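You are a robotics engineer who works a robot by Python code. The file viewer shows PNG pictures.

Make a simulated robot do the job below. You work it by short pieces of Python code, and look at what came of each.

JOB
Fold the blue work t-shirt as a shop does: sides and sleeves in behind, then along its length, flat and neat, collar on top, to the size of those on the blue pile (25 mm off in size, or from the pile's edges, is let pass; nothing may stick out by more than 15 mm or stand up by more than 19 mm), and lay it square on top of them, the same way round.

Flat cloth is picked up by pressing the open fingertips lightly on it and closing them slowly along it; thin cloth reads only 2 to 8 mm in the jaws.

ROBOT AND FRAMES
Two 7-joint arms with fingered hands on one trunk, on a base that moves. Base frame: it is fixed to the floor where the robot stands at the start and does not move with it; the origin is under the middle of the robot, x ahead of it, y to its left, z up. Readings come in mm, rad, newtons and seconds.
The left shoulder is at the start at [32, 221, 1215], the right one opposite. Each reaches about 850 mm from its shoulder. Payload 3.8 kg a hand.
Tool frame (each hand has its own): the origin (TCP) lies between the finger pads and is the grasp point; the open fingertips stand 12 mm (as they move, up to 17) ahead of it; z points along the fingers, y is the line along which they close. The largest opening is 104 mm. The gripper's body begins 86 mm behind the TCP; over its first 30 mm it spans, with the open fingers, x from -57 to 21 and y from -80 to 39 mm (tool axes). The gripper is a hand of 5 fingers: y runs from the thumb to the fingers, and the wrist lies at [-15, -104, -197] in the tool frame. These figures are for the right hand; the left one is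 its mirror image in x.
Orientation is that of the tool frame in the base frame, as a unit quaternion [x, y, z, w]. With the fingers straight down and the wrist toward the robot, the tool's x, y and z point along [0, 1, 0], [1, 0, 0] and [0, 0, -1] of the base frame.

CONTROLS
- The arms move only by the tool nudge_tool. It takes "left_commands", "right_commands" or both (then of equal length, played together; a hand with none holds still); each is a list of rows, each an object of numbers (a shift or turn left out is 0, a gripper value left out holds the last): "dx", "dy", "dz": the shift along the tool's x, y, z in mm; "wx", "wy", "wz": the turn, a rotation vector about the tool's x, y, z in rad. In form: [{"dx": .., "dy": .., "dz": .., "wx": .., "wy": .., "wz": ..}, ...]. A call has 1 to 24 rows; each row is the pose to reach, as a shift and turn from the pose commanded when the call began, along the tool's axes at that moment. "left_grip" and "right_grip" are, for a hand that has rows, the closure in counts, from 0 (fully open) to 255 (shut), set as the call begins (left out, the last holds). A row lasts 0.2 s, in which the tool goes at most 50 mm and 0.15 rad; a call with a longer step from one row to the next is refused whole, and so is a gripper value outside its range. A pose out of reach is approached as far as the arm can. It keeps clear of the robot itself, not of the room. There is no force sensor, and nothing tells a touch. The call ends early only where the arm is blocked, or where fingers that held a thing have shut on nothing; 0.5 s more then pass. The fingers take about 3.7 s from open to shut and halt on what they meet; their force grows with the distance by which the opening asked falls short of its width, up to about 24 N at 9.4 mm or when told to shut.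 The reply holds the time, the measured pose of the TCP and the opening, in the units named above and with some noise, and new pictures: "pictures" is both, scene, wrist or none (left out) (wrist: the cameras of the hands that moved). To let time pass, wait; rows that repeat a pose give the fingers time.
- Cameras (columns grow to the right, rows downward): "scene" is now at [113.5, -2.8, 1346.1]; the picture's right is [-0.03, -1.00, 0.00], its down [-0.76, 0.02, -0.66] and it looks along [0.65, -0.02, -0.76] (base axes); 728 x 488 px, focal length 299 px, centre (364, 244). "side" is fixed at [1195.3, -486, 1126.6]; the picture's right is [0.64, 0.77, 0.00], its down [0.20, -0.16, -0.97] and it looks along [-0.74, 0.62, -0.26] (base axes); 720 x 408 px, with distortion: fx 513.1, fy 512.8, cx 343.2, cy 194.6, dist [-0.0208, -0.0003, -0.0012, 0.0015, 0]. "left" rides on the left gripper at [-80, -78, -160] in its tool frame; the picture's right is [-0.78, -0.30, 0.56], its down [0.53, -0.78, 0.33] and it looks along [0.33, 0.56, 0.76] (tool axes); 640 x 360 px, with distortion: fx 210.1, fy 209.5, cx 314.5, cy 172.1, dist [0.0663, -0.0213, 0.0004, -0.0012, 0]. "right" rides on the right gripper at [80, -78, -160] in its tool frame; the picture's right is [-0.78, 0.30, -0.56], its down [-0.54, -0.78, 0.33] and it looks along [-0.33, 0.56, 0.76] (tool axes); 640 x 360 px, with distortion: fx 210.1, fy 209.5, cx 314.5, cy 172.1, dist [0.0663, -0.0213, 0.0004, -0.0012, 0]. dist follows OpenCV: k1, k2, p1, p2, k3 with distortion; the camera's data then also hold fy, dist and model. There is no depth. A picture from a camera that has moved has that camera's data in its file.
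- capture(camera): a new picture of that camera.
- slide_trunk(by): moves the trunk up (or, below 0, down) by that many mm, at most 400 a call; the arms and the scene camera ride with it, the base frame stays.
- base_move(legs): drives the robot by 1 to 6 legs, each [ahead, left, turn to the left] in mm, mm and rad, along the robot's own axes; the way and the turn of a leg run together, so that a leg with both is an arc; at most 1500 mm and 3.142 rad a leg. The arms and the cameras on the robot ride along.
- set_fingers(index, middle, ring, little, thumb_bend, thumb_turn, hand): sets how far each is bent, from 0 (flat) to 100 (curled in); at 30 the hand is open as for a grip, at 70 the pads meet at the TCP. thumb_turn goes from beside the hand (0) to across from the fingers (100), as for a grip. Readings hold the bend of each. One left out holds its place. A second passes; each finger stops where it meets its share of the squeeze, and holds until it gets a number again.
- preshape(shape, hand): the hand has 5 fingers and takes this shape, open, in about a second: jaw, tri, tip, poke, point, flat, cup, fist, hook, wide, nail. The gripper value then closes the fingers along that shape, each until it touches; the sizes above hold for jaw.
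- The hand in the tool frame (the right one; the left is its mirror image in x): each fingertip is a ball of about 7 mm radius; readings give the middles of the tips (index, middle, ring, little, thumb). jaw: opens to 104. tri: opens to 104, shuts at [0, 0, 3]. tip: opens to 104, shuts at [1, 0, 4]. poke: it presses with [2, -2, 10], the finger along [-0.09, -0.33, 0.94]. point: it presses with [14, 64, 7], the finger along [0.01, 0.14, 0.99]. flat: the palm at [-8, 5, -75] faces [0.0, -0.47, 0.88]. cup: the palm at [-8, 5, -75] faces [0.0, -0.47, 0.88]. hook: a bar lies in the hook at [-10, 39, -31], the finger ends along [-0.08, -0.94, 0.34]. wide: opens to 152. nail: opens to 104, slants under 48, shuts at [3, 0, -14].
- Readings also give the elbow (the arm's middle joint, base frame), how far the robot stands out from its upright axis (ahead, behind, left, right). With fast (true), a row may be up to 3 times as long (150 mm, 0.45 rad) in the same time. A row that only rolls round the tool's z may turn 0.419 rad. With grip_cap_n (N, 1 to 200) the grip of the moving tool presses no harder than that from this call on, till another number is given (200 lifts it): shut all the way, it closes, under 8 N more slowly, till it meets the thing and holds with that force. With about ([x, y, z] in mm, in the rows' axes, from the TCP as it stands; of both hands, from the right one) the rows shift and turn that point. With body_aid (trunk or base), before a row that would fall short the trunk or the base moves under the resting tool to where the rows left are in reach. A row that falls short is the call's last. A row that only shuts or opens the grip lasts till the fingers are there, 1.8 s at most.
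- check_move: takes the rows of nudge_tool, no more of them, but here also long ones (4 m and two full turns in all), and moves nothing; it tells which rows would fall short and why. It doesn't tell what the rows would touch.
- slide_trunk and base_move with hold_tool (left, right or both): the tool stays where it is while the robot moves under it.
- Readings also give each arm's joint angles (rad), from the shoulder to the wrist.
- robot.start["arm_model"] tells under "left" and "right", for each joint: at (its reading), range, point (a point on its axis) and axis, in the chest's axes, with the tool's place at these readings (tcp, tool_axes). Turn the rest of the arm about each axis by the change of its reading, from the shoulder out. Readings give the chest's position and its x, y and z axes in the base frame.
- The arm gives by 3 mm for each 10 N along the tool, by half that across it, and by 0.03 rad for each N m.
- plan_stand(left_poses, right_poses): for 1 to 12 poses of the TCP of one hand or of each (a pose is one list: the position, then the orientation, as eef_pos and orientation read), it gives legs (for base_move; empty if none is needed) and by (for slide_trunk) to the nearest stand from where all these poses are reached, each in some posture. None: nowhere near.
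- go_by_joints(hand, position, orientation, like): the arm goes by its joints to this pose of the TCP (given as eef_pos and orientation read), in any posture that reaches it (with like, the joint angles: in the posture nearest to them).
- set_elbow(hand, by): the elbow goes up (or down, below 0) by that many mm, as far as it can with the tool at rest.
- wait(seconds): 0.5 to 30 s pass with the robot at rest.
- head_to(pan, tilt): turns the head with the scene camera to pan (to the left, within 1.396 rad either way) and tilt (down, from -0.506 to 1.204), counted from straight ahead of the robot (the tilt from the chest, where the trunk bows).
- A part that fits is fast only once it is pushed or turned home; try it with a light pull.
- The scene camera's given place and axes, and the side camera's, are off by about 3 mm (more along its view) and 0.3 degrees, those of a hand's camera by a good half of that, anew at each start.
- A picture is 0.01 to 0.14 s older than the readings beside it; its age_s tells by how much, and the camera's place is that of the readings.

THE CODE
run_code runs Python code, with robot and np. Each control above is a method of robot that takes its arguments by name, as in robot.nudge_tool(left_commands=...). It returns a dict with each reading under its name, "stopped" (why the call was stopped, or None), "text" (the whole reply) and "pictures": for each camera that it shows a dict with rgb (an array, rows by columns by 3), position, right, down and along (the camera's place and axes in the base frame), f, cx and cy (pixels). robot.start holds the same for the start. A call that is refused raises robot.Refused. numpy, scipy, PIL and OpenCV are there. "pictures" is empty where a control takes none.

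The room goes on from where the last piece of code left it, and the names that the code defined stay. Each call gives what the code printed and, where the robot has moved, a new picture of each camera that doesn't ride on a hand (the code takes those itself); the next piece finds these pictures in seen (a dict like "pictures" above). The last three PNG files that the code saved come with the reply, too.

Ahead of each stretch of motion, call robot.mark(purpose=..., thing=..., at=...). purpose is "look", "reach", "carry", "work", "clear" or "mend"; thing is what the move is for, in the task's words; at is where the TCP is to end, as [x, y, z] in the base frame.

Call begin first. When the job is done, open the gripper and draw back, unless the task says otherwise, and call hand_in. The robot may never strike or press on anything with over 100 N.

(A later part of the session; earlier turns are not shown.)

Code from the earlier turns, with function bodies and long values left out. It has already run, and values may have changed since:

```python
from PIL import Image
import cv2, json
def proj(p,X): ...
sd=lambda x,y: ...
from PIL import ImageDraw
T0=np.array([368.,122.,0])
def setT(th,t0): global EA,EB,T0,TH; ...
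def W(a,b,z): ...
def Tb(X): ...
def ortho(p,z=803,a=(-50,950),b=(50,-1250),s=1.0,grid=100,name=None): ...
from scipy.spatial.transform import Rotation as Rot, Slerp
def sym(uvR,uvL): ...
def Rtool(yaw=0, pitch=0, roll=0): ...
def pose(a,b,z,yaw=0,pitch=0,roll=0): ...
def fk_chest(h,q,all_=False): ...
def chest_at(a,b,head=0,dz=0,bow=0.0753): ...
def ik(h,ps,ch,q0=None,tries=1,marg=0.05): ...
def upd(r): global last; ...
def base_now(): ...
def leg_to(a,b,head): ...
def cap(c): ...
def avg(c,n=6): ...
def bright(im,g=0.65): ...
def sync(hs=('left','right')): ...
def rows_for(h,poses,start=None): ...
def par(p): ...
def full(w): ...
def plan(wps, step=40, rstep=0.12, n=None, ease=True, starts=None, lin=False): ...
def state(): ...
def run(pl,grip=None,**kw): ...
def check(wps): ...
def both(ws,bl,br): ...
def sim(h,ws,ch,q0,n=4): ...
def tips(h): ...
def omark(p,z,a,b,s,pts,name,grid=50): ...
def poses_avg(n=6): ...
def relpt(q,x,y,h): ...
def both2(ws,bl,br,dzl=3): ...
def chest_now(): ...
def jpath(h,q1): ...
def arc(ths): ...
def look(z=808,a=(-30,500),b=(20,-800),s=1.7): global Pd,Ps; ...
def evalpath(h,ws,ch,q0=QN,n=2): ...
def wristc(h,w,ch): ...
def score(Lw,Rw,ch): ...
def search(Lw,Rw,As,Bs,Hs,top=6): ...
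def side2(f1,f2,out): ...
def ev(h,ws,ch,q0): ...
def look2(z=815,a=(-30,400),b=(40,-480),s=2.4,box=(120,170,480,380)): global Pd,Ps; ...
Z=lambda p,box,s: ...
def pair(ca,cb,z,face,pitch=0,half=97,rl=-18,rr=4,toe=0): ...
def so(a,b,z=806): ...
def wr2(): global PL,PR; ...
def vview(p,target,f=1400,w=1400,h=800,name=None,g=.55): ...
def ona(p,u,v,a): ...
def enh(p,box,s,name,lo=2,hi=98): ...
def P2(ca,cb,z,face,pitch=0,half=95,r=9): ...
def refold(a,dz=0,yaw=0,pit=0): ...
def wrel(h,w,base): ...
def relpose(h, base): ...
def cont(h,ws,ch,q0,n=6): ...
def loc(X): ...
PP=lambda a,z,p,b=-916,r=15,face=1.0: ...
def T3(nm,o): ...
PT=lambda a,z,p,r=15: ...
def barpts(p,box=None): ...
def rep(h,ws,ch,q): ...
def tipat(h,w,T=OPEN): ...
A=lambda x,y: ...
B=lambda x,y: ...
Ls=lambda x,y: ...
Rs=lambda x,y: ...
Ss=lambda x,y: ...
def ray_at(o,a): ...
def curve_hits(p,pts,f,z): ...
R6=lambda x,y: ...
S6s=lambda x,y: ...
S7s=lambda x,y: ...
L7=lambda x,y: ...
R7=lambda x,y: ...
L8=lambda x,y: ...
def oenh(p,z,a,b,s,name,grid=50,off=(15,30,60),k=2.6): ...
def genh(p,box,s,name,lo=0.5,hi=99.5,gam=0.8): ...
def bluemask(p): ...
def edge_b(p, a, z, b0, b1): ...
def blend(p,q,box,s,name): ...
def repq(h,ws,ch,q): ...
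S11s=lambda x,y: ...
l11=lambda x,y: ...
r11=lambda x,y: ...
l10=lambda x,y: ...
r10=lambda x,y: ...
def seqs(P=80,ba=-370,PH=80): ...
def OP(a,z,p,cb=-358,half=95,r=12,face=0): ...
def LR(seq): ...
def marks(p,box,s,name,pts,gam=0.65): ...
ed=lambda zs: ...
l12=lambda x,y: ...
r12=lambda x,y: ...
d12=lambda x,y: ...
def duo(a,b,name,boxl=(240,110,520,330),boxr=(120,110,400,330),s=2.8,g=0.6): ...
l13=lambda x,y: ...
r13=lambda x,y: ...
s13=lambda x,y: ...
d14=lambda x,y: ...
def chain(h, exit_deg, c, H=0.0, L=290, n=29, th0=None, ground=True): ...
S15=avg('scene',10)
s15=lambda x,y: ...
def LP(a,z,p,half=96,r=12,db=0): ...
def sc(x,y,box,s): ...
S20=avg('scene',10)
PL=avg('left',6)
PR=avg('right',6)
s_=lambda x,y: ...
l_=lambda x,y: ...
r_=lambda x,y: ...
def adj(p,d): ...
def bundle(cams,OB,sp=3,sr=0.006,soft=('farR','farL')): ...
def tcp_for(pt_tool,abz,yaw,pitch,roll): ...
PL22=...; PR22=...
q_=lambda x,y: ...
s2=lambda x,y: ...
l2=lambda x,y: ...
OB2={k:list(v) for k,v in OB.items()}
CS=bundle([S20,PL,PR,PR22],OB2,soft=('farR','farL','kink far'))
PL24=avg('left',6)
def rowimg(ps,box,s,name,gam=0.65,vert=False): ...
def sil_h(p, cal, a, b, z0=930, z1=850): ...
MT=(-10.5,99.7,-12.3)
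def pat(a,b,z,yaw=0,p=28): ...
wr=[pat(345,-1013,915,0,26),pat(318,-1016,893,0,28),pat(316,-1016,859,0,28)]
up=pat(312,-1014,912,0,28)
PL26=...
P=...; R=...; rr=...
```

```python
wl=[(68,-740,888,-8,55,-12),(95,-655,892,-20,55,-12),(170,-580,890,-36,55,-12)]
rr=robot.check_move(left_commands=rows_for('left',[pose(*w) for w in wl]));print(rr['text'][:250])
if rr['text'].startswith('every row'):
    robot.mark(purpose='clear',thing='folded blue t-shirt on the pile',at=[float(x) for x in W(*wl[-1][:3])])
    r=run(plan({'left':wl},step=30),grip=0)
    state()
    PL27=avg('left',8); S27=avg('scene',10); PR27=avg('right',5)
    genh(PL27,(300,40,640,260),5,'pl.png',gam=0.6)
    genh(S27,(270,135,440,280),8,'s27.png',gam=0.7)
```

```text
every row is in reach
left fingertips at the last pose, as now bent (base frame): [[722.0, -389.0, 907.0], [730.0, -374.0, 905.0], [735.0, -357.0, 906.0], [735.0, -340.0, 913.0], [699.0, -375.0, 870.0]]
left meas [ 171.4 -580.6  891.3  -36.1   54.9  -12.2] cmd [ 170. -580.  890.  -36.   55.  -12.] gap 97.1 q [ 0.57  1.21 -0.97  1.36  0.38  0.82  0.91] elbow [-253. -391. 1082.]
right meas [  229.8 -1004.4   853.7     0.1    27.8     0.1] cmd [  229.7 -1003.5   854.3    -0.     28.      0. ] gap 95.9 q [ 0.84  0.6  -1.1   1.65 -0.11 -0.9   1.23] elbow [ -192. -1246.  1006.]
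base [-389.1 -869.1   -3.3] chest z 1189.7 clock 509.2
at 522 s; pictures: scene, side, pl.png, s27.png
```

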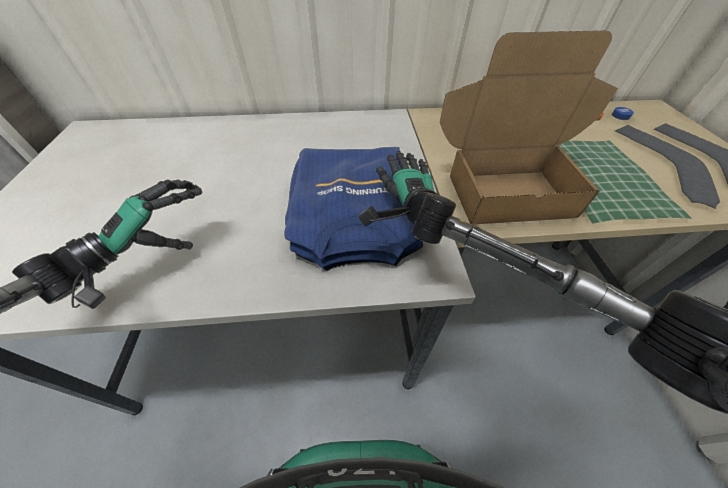

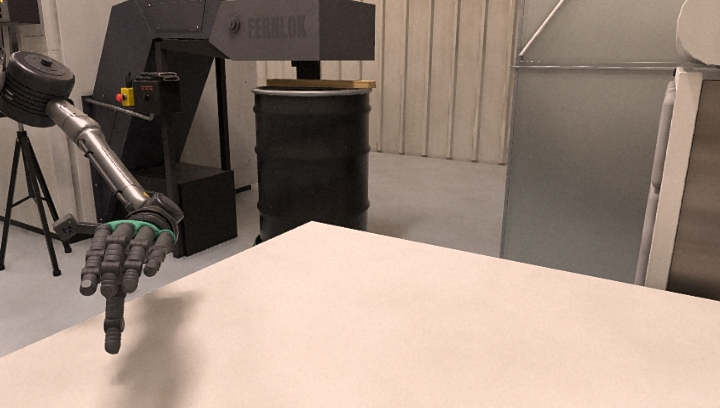

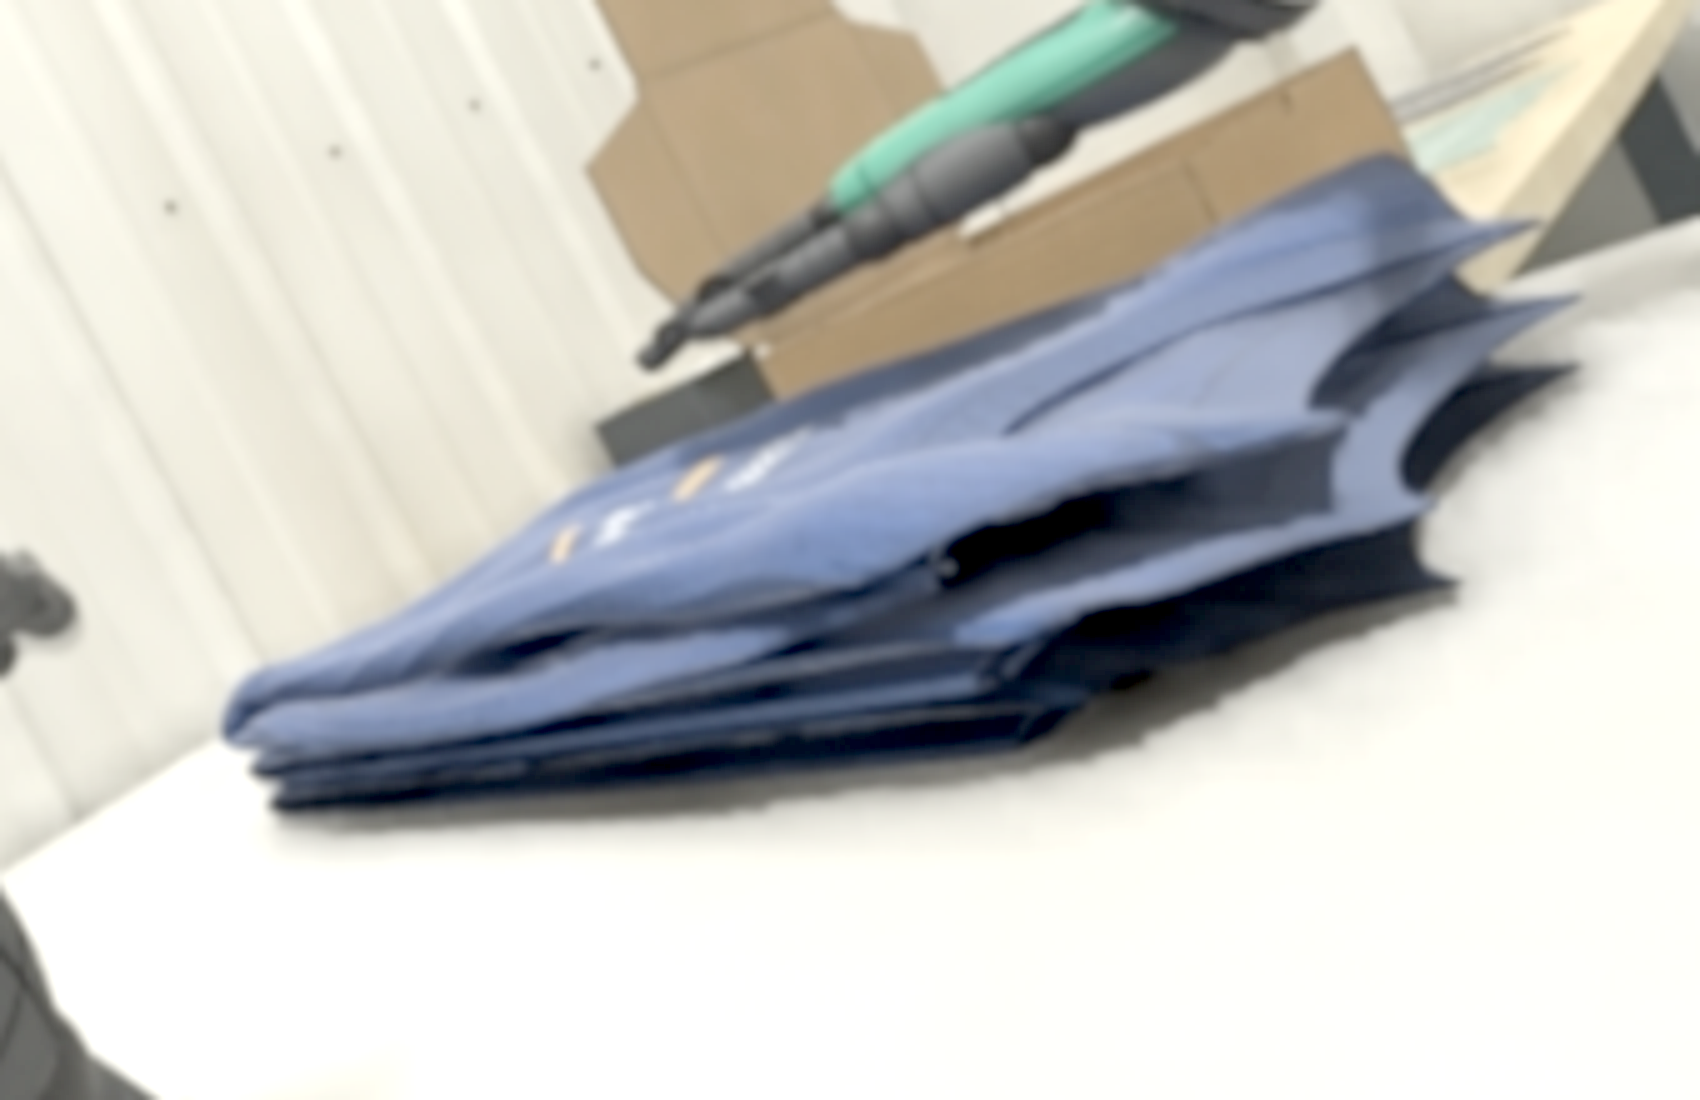

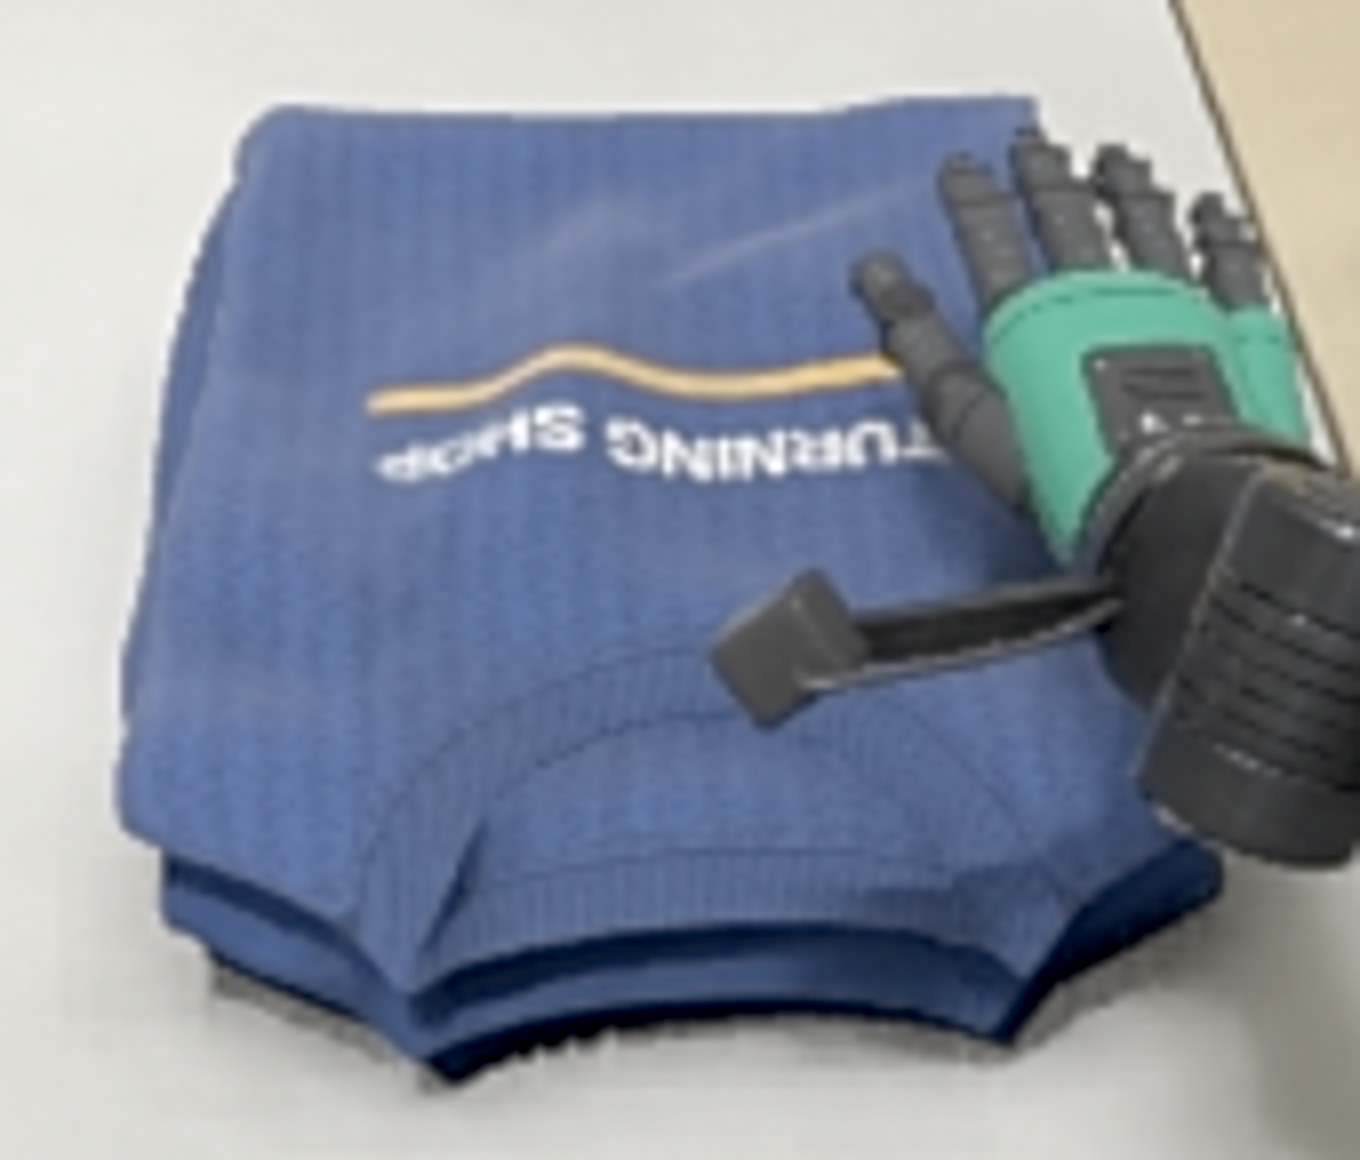

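```python
m_=lambda x,y:(4,)+sc(x,y,(300,40),5)
s3=lambda x,y:(0,)+sc(x,y,(270,135),8)
OB3={k:list(v) for k,v in OB2.items() if k not in ('farR','hemR','shR','kink far')}
OB3['neckL'].append(m_(1345,420));OB3['neckR'].append(m_(1535,222));OB3['pile neckR'].append(m_(1580,297));OB3['low neckR'].append(m_(1580,368));OB3['pile neckL'].append(m_(1437,503));OB3['low neckL'].append(m_(1462,582))
OB3['shL']=[s3(125,828),r_(273,183),m_(945,545)]
OB3['pile shL']=[s3(163,920),m_(1005,650)]
OB3['low shL']=[s3(210,955),r_(217,393),m_(1060,712)]
CS=bundle([S20,PL,PR,PR22,PL27],OB3,soft=('farL','shL','pile shL','low shL'))
def sideview(p,cal,b,a=(60,470),z=(795,905),s=4,name='sv.png',gam=0.6):
    A=np.arange(a[1],a[0],-1/s);Z=np.arange(z[1],z[0],-1/s)
    o=np.array(W(0,b,0));ex=np.array(W(1,b,0))-o
    X=o+A[None,:,None]*ex+Z[:,None,None]*np.array([0,0,1.])
    uv=proj(cal,X.reshape(-1,3)).reshape(len(Z),len(A),2).astype(np.float32)
    im=Image.fromarray(cv2.remap(bright(p['rgb'],gam),uv[...,0],uv[...,1],cv2.INTER_CUBIC));d=ImageDraw.Draw(im)
    for zz in range(800,z[1],20): d.line([0,(z[1]-zz)*s,im.width,(z[1]-zz)*s],fill=(255,60,60));d.text((2,(z[1]-zz)*s),str(zz),fill=(255,0,0))
    for aa in range(100,a[1],50): d.line([(a[1]-aa)*s,0,(a[1]-aa)*s,im.height],fill=(255,60,60));d.text(((a[1]-aa)*s+2,2),str(aa),fill=(255,0,0))
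    im.save(name)
sideview(PL27,CS[4],-770,name='sv.png')
```

```text
[[-1.3 -0.5  1.  -2.4 -0.   0.1]
 [ 2.4  4.1 -1.1  8.3  3.  11.1]
 [ 0.2 -1.5  3.6 -5.4 -0.4 -2.9]
 [-3.6 -1.2 -1.9 -1.   0.8  2.7]
 [ 1.7  0.6 -0.6  3.5 -2.4 -1.6]]
neckL        [  83.6 -829.9  848.2] [[-1.1, -0.4], [-0.2, -0.5], [0.1, 0.2], [0.4, 0.4]]
neckR        [  77.2 -982.8  848.5] [[0.6, -2.1], [0.0, 0.6], [0.2, -0.7], [0.6, 0.2]]
pile neckL   [  77.7 -828.9  827.1] [[-0.1, 0.2], [0.5, -1.0], [-0.2, -0.3], [0.1, 0.8]]
pile neckR   [  75.1 -974.4  827.9] [[-0.6, -0.3], [0.2, -0.2], [-0.1, -0.1], [0.0, 0.3]]
low neckL    [  81.8 -837.7  808.6] [[0.5, 0.6], [0.1, 0.2], [-0.3, 0.2], [-0.7, -0.8]]
low neckR    [  81.3 -981.1  809.7] [[0.8, 0.3], [-0.1, 0.5], [0.0, 0.0], [-0.2, -0.7]]
kinkL        [ 120.  -846.   861.1] [[-1.4, 3.1], [-0.2, -0.0], [0.6, 0.1]]
S            [ 255.4 -875.   878.5] [[0.2, -0.4], [-0.6, 0.5], [-0.2, -0.6], [0.1, 0.3]]
G            [ 255.3 -895.   870.8] [[0.0, -0.5], [0.3, 0.6], [-0.2, -0.1]]
T            [ 250.2 -976.   869.4] [[-0.9, 0.3], [4.4, -0.5], [0.8, -0.0], [-0.4, -0.4]]
strR         [ 280.7 -984.5  867.3] [[-1.2, -0.2], [-1.1, -0.0], [0.5, 0.3]]
strL         [ 281.9 -824.1  868.5] [[1.5, -0.4], [-1.0, 0.4], [-0.0, 0.1]]
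farL         [ 420.4 -791.9  877.4] [[0.8, 0.2], [-0.0, 1.2], [3.7, 3.0], [-0.6, -1.3]]
pile shR     [  111.9 -1037.8   842.1] [[0.1, 0.1], [-0.0, -0.0]]
low shR      [  115.3 -1042.3   824. ] [[0.5, 0.5], [-0.2, -0.0]]
shL          [ 124.8 -765.8  862.6] [[2.2, 1.8], [-0.7, 0.5], [-1.6, -1.2]]
pile shL     [ 123.3 -765.5  835.5] [[-0.1, -0.6], [0.2, 0.1]]
low shL      [ 124.2 -774.3  817.8] [[-0.2, -0.4], [-0.5, 0.9], [-0.4, -1.0]]
at 522 s; pictures: sv.png
```

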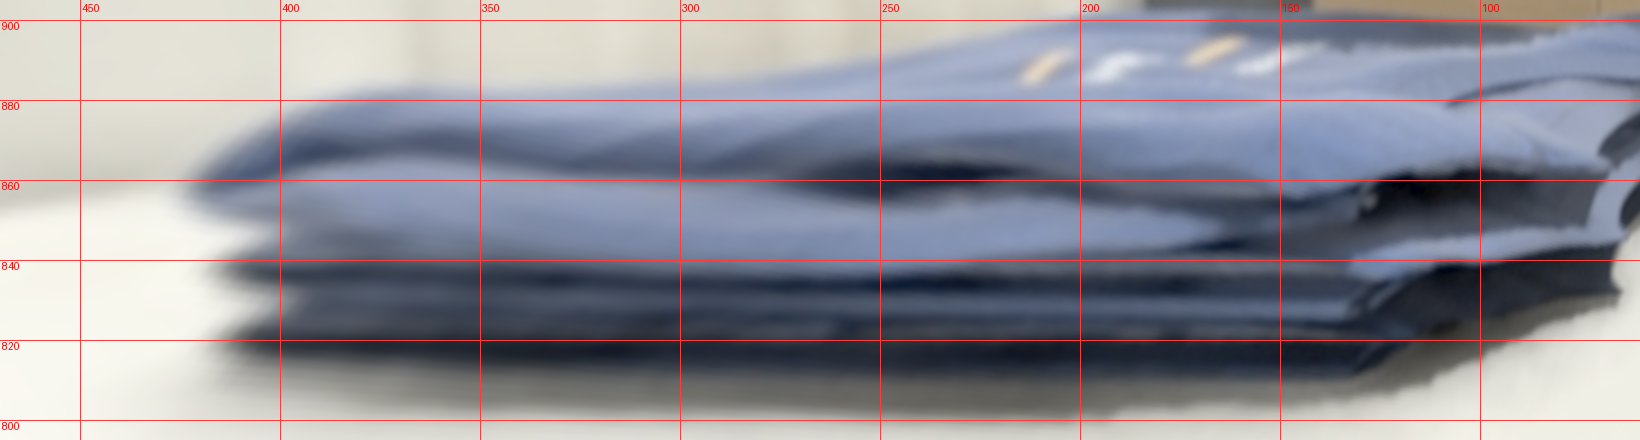

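```python
S28=avg('scene',24)
cal=dict(CS[0])
def strip(p,cal,z,a=(100,450),b=(-735,-815),s=4,gam=1.0):
    A=np.arange(a[1],a[0],-1/s);B=np.arange(b[0],b[1],-1/s)
    o=np.array(W(0,0,z));ea=np.array(W(1,0,z))-o;eb=np.array(W(0,1,z))-o
    X=o+A[:,None,None]*ea+B[None,:,None]*eb
    uv=proj(cal,X.reshape(-1,3)).reshape(len(A),len(B),2).astype(np.float32)
    g=cv2.remap(p['rgb'].astype(np.float32),uv[...,0],uv[...,1],cv2.INTER_CUBIC)
    m=g[...,2]; bl=(g[...,2]-g[...,0])>30; lo,hi=np.percentile(m[bl],[1,97])
    im=Image.fromarray((np.clip((m-lo)/(hi-lo+8),0,1)*235).astype(np.uint8)).convert('RGB');d=ImageDraw.Draw(im)
    for bb in range(int(b[0]//10*10),int(b[1]),-10):
        for aa in range(a[0],a[1],25): x,y=(b[0]-bb)*s,(a[1]-aa)*s; d.ellipse([x-1.5,y-1.5,x+1.5,y+1.5],fill=(255,0,0) if bb%50 else (0,255,0))
    for aa in range(a[0],a[1],50): d.text((2,(a[1]-aa)*s-10),str(aa),fill=(255,0,0))
    return im
ims=[strip(S28,cal,851),strip(S28,cal,870),strip(S15,cal,835)]
C_=Image.new('RGB',(sum(i.width for i in ims)+20,ims[0].height));x=0
for i in ims: C_.paste(i,(x,0));x+=i.width+10
C_.save('c.png')
S28c=dict(cal);S28c['rgb']=S28['rgb']
print([(a,float(edge_b(S28c,a,851,-720,-820))) for a in range(140,441,20)])
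```

```text
[(140, -757.5), (160, -754.0), (180, -754.5), (200, -752.5), (220, -755.0), (240, -756.0), (260, -757.0), (280, -756.0), (300, -756.5), (320, -757.0), (340, -758.5), (360, -760.5), (380, -763.0), (400, -767.0), (420, -773.0), (440, -773.5)]
at 536 s; pictures: c.png
```

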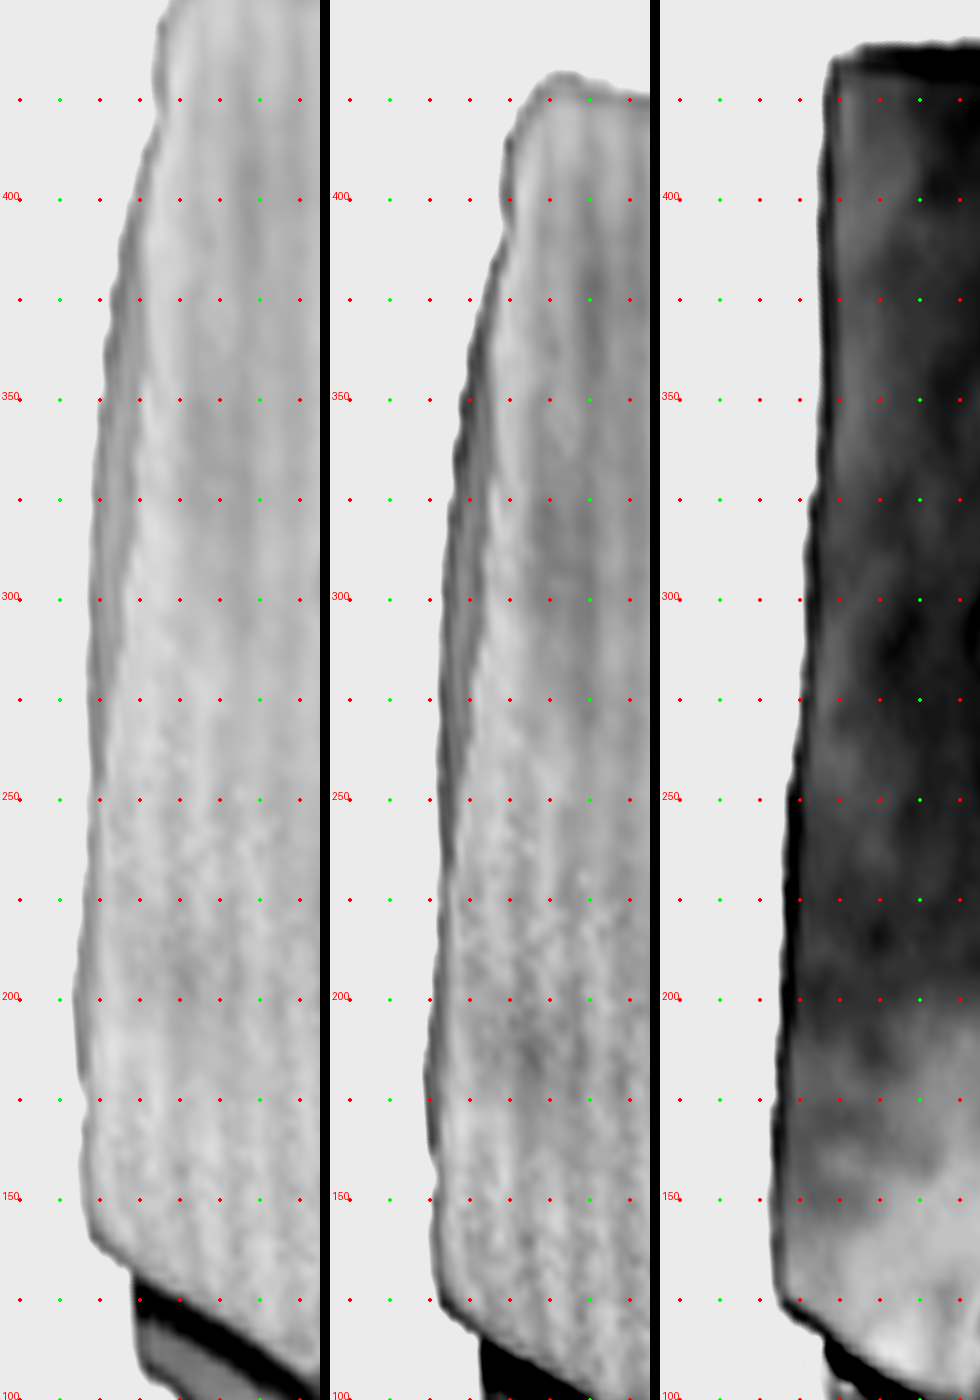

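```python
TH=(0,-33,3.5)
def thp(a,b,z,yaw=-22): return tcp_for(TH,(a,b,z),yaw,55,-12)
wl=[thp(270,-660,858,-28),thp(334,-735,855)]
push=thp(336,-770,855)
rr=robot.check_move(left_commands=rows_for('left',[pose(*w) for w in wl+[push]]));print(rr['text'][:250])
for w in wl+[push]:
    P=pose(*w);R=Rot.from_quat(P[3:]);f=lambda v:Tb(np.array(P[:3])+R.apply(v)).round(0).tolist()
    print(np.round(w,0).tolist(),'cam',f([-80,-78,-160]),'wrist',f([15,-104,-197]),'index',f([-6,32,4]),'little',f([43,33,-13]),'thumb mid',f([0,-50,-40]),'thumb base',f([0,-50,-85]))
```

```text
Traceback (most recent call last):
  File "code212", line 6, in <module>
    rr=robot.check_move(left_commands=rows_for('left',[pose(*w) for w in wl+[push]]));print(rr['text'][:250])
                                                       ~~~~^^^^
  File "code4", line 18, in pose
    def pose(a,b,z,yaw=0,pitch=0,roll=0): return list(map(float,W(a,b,z)))+list(map(float,Rtool(yaw,pitch,roll).as_quat()))
                                                                ~^^^^^^^
  File "code3", line 14, in W
    def W(a,b,z): return T0+EA*a+EB*b+np.array([0,0,z])
                                      ~~~~~~~~^^^^^^^^^
ValueError: setting an array element with a sequence. The requested array has an inhomogeneous shape after 1 dimensions. The detected shape was (3,) + inhomogeneous part.
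at 536 s; pictures: none, as the robot has not moved
```

```python
print(T0,EA,EB,np.arctan2(EA[1],EA[0]))
```

```text
[368. 122.   0.] [0.95105652 0.30901699 0.        ] [-0.30901699  0.95105652  0.        ] 0.3141592653589793
at 536 s; pictures: none, as the robot has not moved
```

```python
TH=float(np.arctan2(EA[1],EA[0])); state()
THUMB=(0,-33,3.5)
def thp(a,b,z,yaw=-22): return tcp_for(THUMB,(a,b,z),yaw,55,-12)
wl=[thp(270,-660,858,-28),thp(334,-735,855)]
push=thp(336,-770,855)
rr=robot.check_move(left_commands=rows_for('left',[pose(*w) for w in wl+[push]]));print(rr['text'][:250])
for w in wl+[push]:
    P=pose(*w);R=Rot.from_quat(P[3:]);f=lambda v:Tb(np.array(P[:3])+R.apply(v)).round(0).tolist()
    print(np.round(w,0).tolist(),'cam',f([-80,-78,-160]),'wrist',f([15,-104,-197]),'index',f([-6,32,4]),'little',f([43,33,-13]),'thumb mid',f([0,-50,-40]),'thumb base',f([0,-50,-85]))
print(tips('left').round(0))
```

```text
left meas [ 171.4 -580.6  891.3  -36.1   54.9  -12.2] cmd [ 170. -580.  890.  -36.   55.  -12.] gap 97.1 q [ 0.57  1.21 -0.97  1.36  0.38  0.82  0.91] elbow [-253. -391. 1082.]
right meas [  229.8 -1004.4   853.7     0.1    27.8     0.1] cmd [  229.7 -1003.5   854.3    -0.     28.      0. ] gap 95.9 q [ 0.84  0.6  -1.1   1.65 -0.11 -0.9   1.23] elbow [ -192. -1246.  1006.]
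base [-389.1 -869.1   -3.3] chest z 1189.7 clock 509.2
every row is in reach
left fingertips at the last pose, as now bent (base frame): [[976.0, -517.0, 931.0], [982.0, -501.0, 929.0], [983.0, -484.0, 930.0], [971.0, -464.0, 935.0], [910.0, -506.0, 835.0]]
[285.0, -667.0, 887.0, -28.0, 55.0, -12.0] cam [99.0, -619.0, 922.0] wrist [121.0, -517.0, 911.0] index [300.0, -682.0, 912.0] little [320.0, -635.0, 916.0] thumb mid [235.0, -631.0, 868.0] thumb base [207.0, -606.0, 894.0]
[349.0, -740.0, 884.0, -22.0, 55.0, -12.0] cam [159.0, -712.0, 919.0] wrist [171.0, -608.0, 908.0] index [366.0, -754.0, 909.0] little [381.0, -705.0, 913.0] thumb mid [296.0, -710.0, 865.0] thumb base [266.0, -688.0, 891.0]
[351.0, -775.0, 884.0, -22.0, 55.0, -12.0] cam [161.0, -747.0, 919.0] wrist [173.0, -643.0, 908.0] index [368.0, -789.0, 909.0] little [383.0, -740.0, 913.0] thumb mid [298.0, -745.0, 865.0] thumb base [268.0, -723.0, 891.0]
[[ 194. -606.  935.]
 [ 209. -595.  935.]
 [ 218. -582.  936.]
 [ 218. -558.  943.]
 [ 145. -562.  842.]]
at 539 s; pictures: scene, side
```

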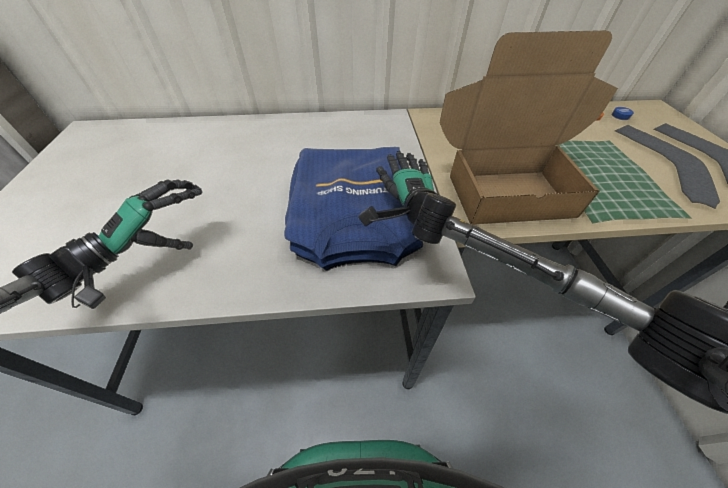

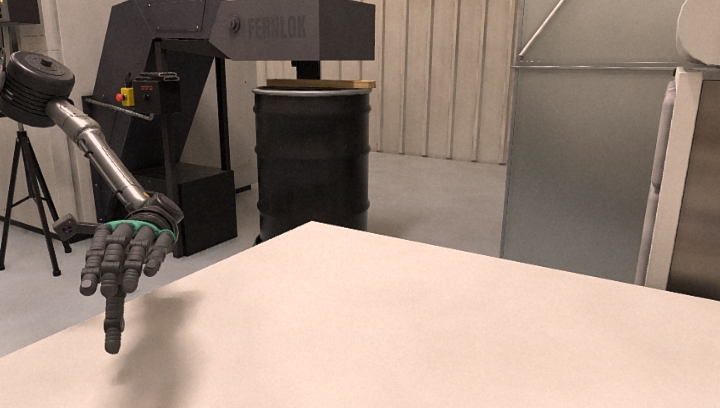

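```python
wl=[thp(265,-655,858,-22),thp(334,-733,855,-12)]
push=thp(336,-770,855,-12)
rr=robot.check_move(left_commands=rows_for('left',[pose(*w) for w in wl+[push]]));print(rr['text'][:60])
if rr['text'].startswith('every row'):
    robot.mark(purpose='reach',thing='left side fold of the blue t-shirt (to tuck it in)',at=[float(x) for x in W(*wl[-1][:3])])
    r=run(plan({'left':wl},step=28),grip=135)
    state(); print(tips('left').round(1))
    PL29=avg('left',4); S29=avg('scene',4)
    genh(PL29,(230,90,560,330),4.6,'pl.png',gam=0.6)
    genh(S29,(230,115,440,280),6,'s.png',gam=0.7)
```

```text
every row is in reach
left fingertips at the last pose, as n
left meas [ 351.  -736.2  884.1  -12.1   54.9  -12.2] cmd [ 349.9 -735.6  884.   -12.    55.   -12. ] gap 48.8 q [ 0.72  0.44 -0.64  1.06  0.39  0.2   0.42] elbow [-158. -552.  978.]
right meas [  229.7 -1004.4   853.7     0.1    27.8     0.1] cmd [  229.7 -1003.5   854.3    -0.     28.      0. ] gap 95.9 q [ 0.84  0.6  -1.1   1.65 -0.11 -0.9   1.23] elbow [ -192. -1246.  1006.]
base [-389.1 -869.1   -3.3] chest z 1189.7 clock 543.8
[[ 369.1 -747.4  908.8]
 [ 374.8 -730.9  906.1]
 [ 380.7 -714.4  907.3]
 [ 377.6 -696.5  913.4]
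 [ 335.6 -733.6  856.3]]
at 544 s; pictures: scene, side, pl.png, s.png
```

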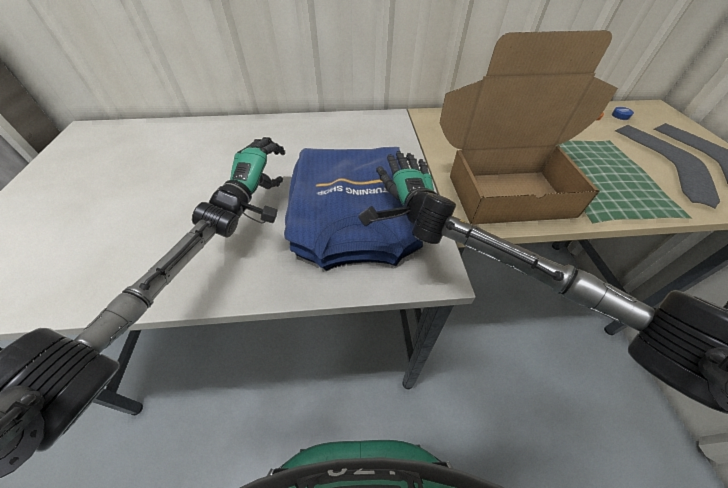

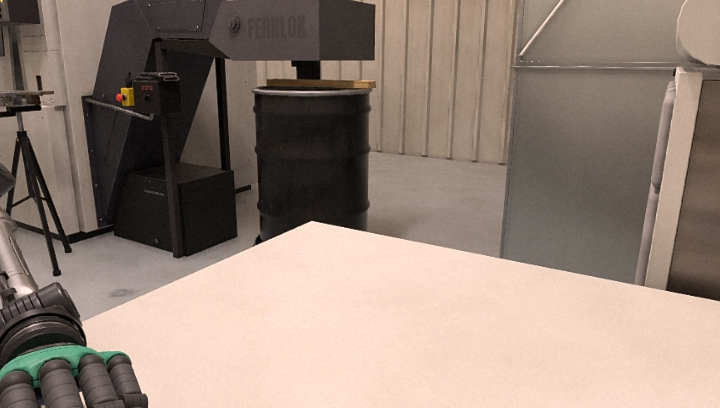

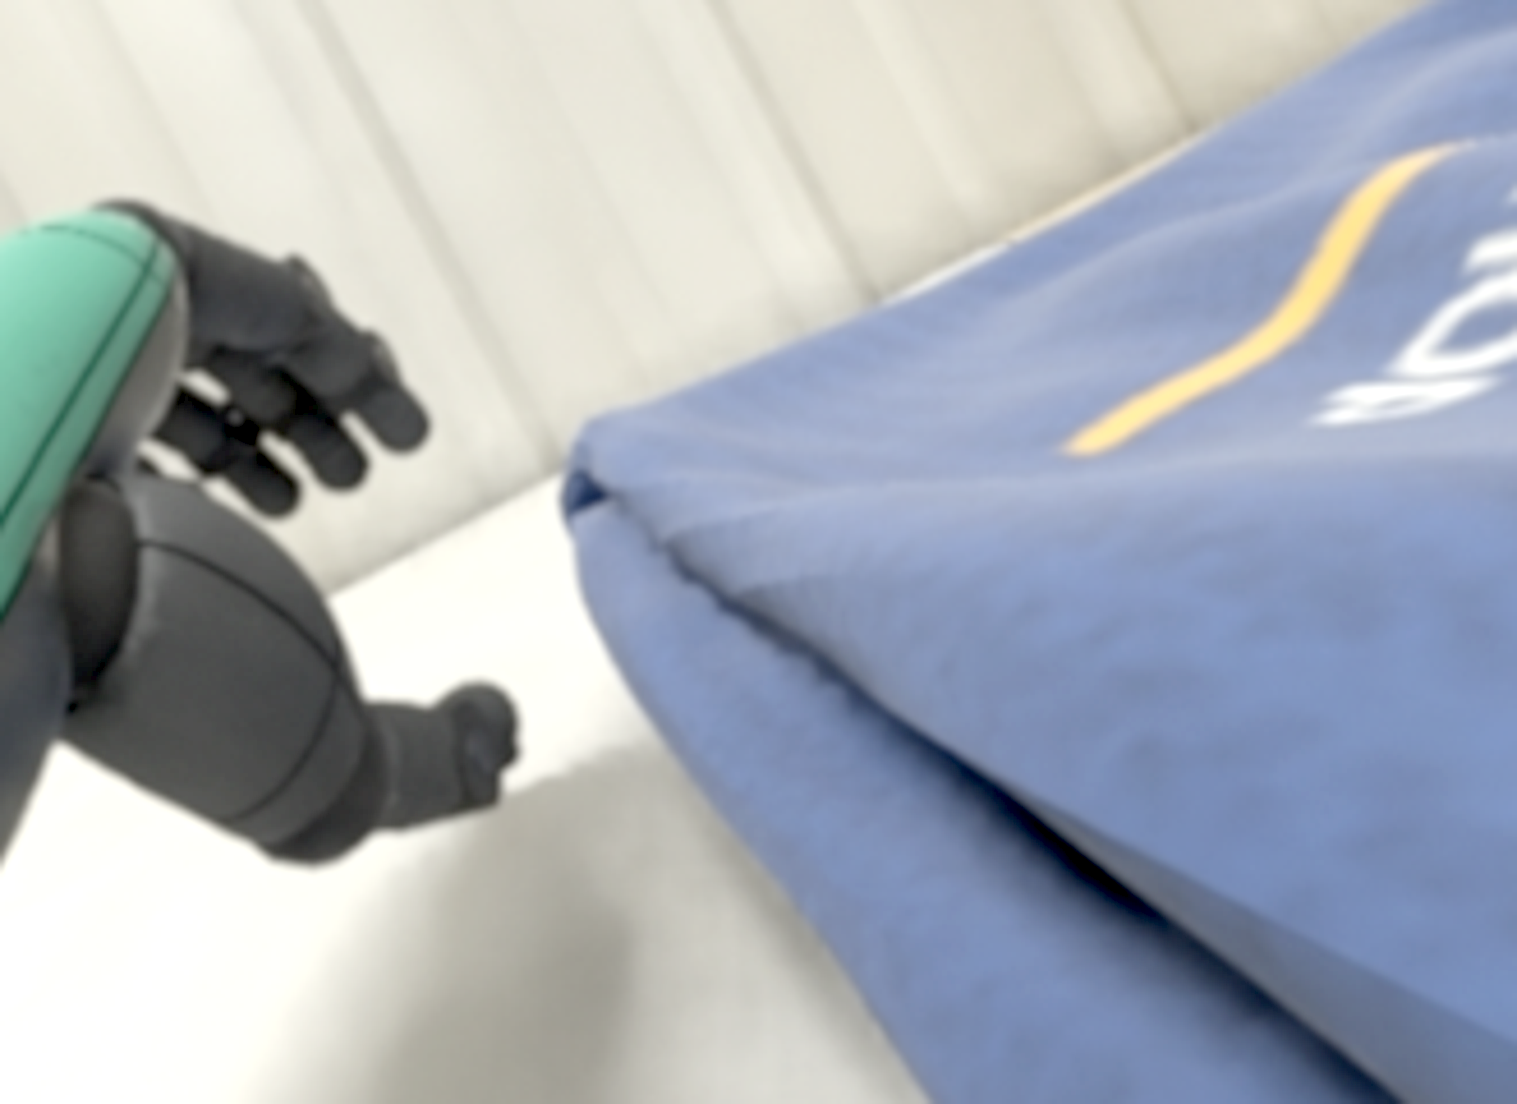

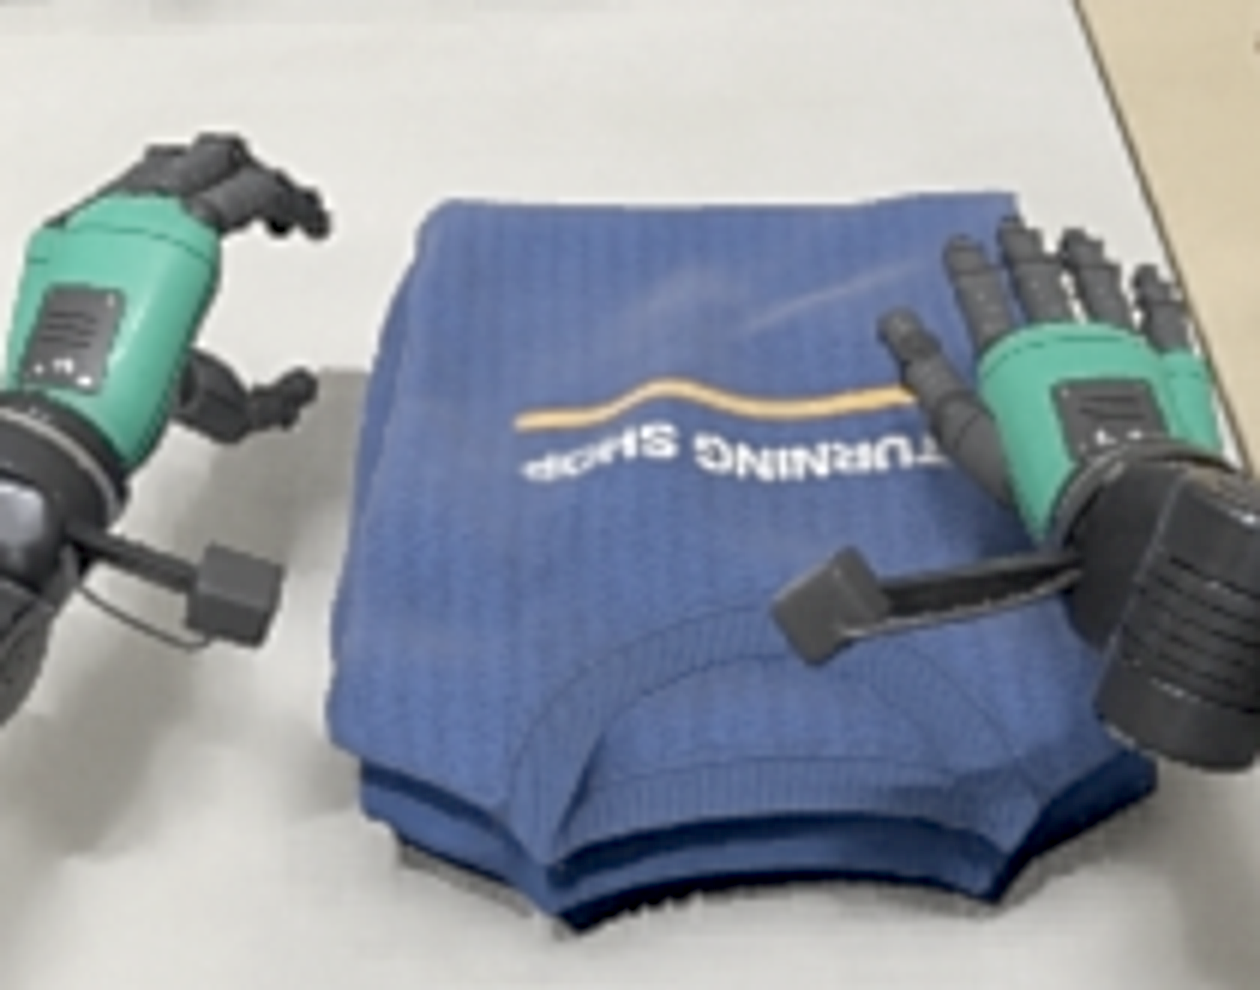

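```python
push=thp(334,-769,854,-12)
robot.mark(purpose='work',thing='left side fold of the blue t-shirt (tuck in)',at=[float(x) for x in W(*push[:3])])
r=run(plan({'left':[push]},n=7))
print(tips('left').round(1)[4])
PL30=avg('left',2); S30=avg('scene',2)
r=run(plan({'left':[wl[-1]]},n=4))
PL31=avg('left',4); S31=avg('scene',6)
rowimg([PL29,PL30,PL31],(300,140,470,330),3.6,'l.png',gam=0.6)
rowimg([S29,S30,S31],(265,135,345,275),7.5,'s.png',gam=0.7)
for S in (S29,S31):
    c=dict(cal);c['rgb']=S['rgb'];print([(a,float(edge_b(c,a,851,-748,-820))) for a in range(220,421,20)])
```

```text
[ 335.1 -770.6  855.7]
[(220, -755.0), (240, -756.5), (260, -756.5), (280, -756.5), (300, -756.5), (320, -757.5), (340, -759.5), (360, -760.5), (380, -763.0), (400, -767.0), (420, -772.5)]
[(220, -755.5), (240, -757.0), (260, -757.5), (280, -758.5), (300, -760.0), (320, -762.5), (340, -762.0), (360, -760.5), (380, -763.5), (400, -768.0), (420, -772.5)]
at 547 s; pictures: scene, side, l.png, s.png
```

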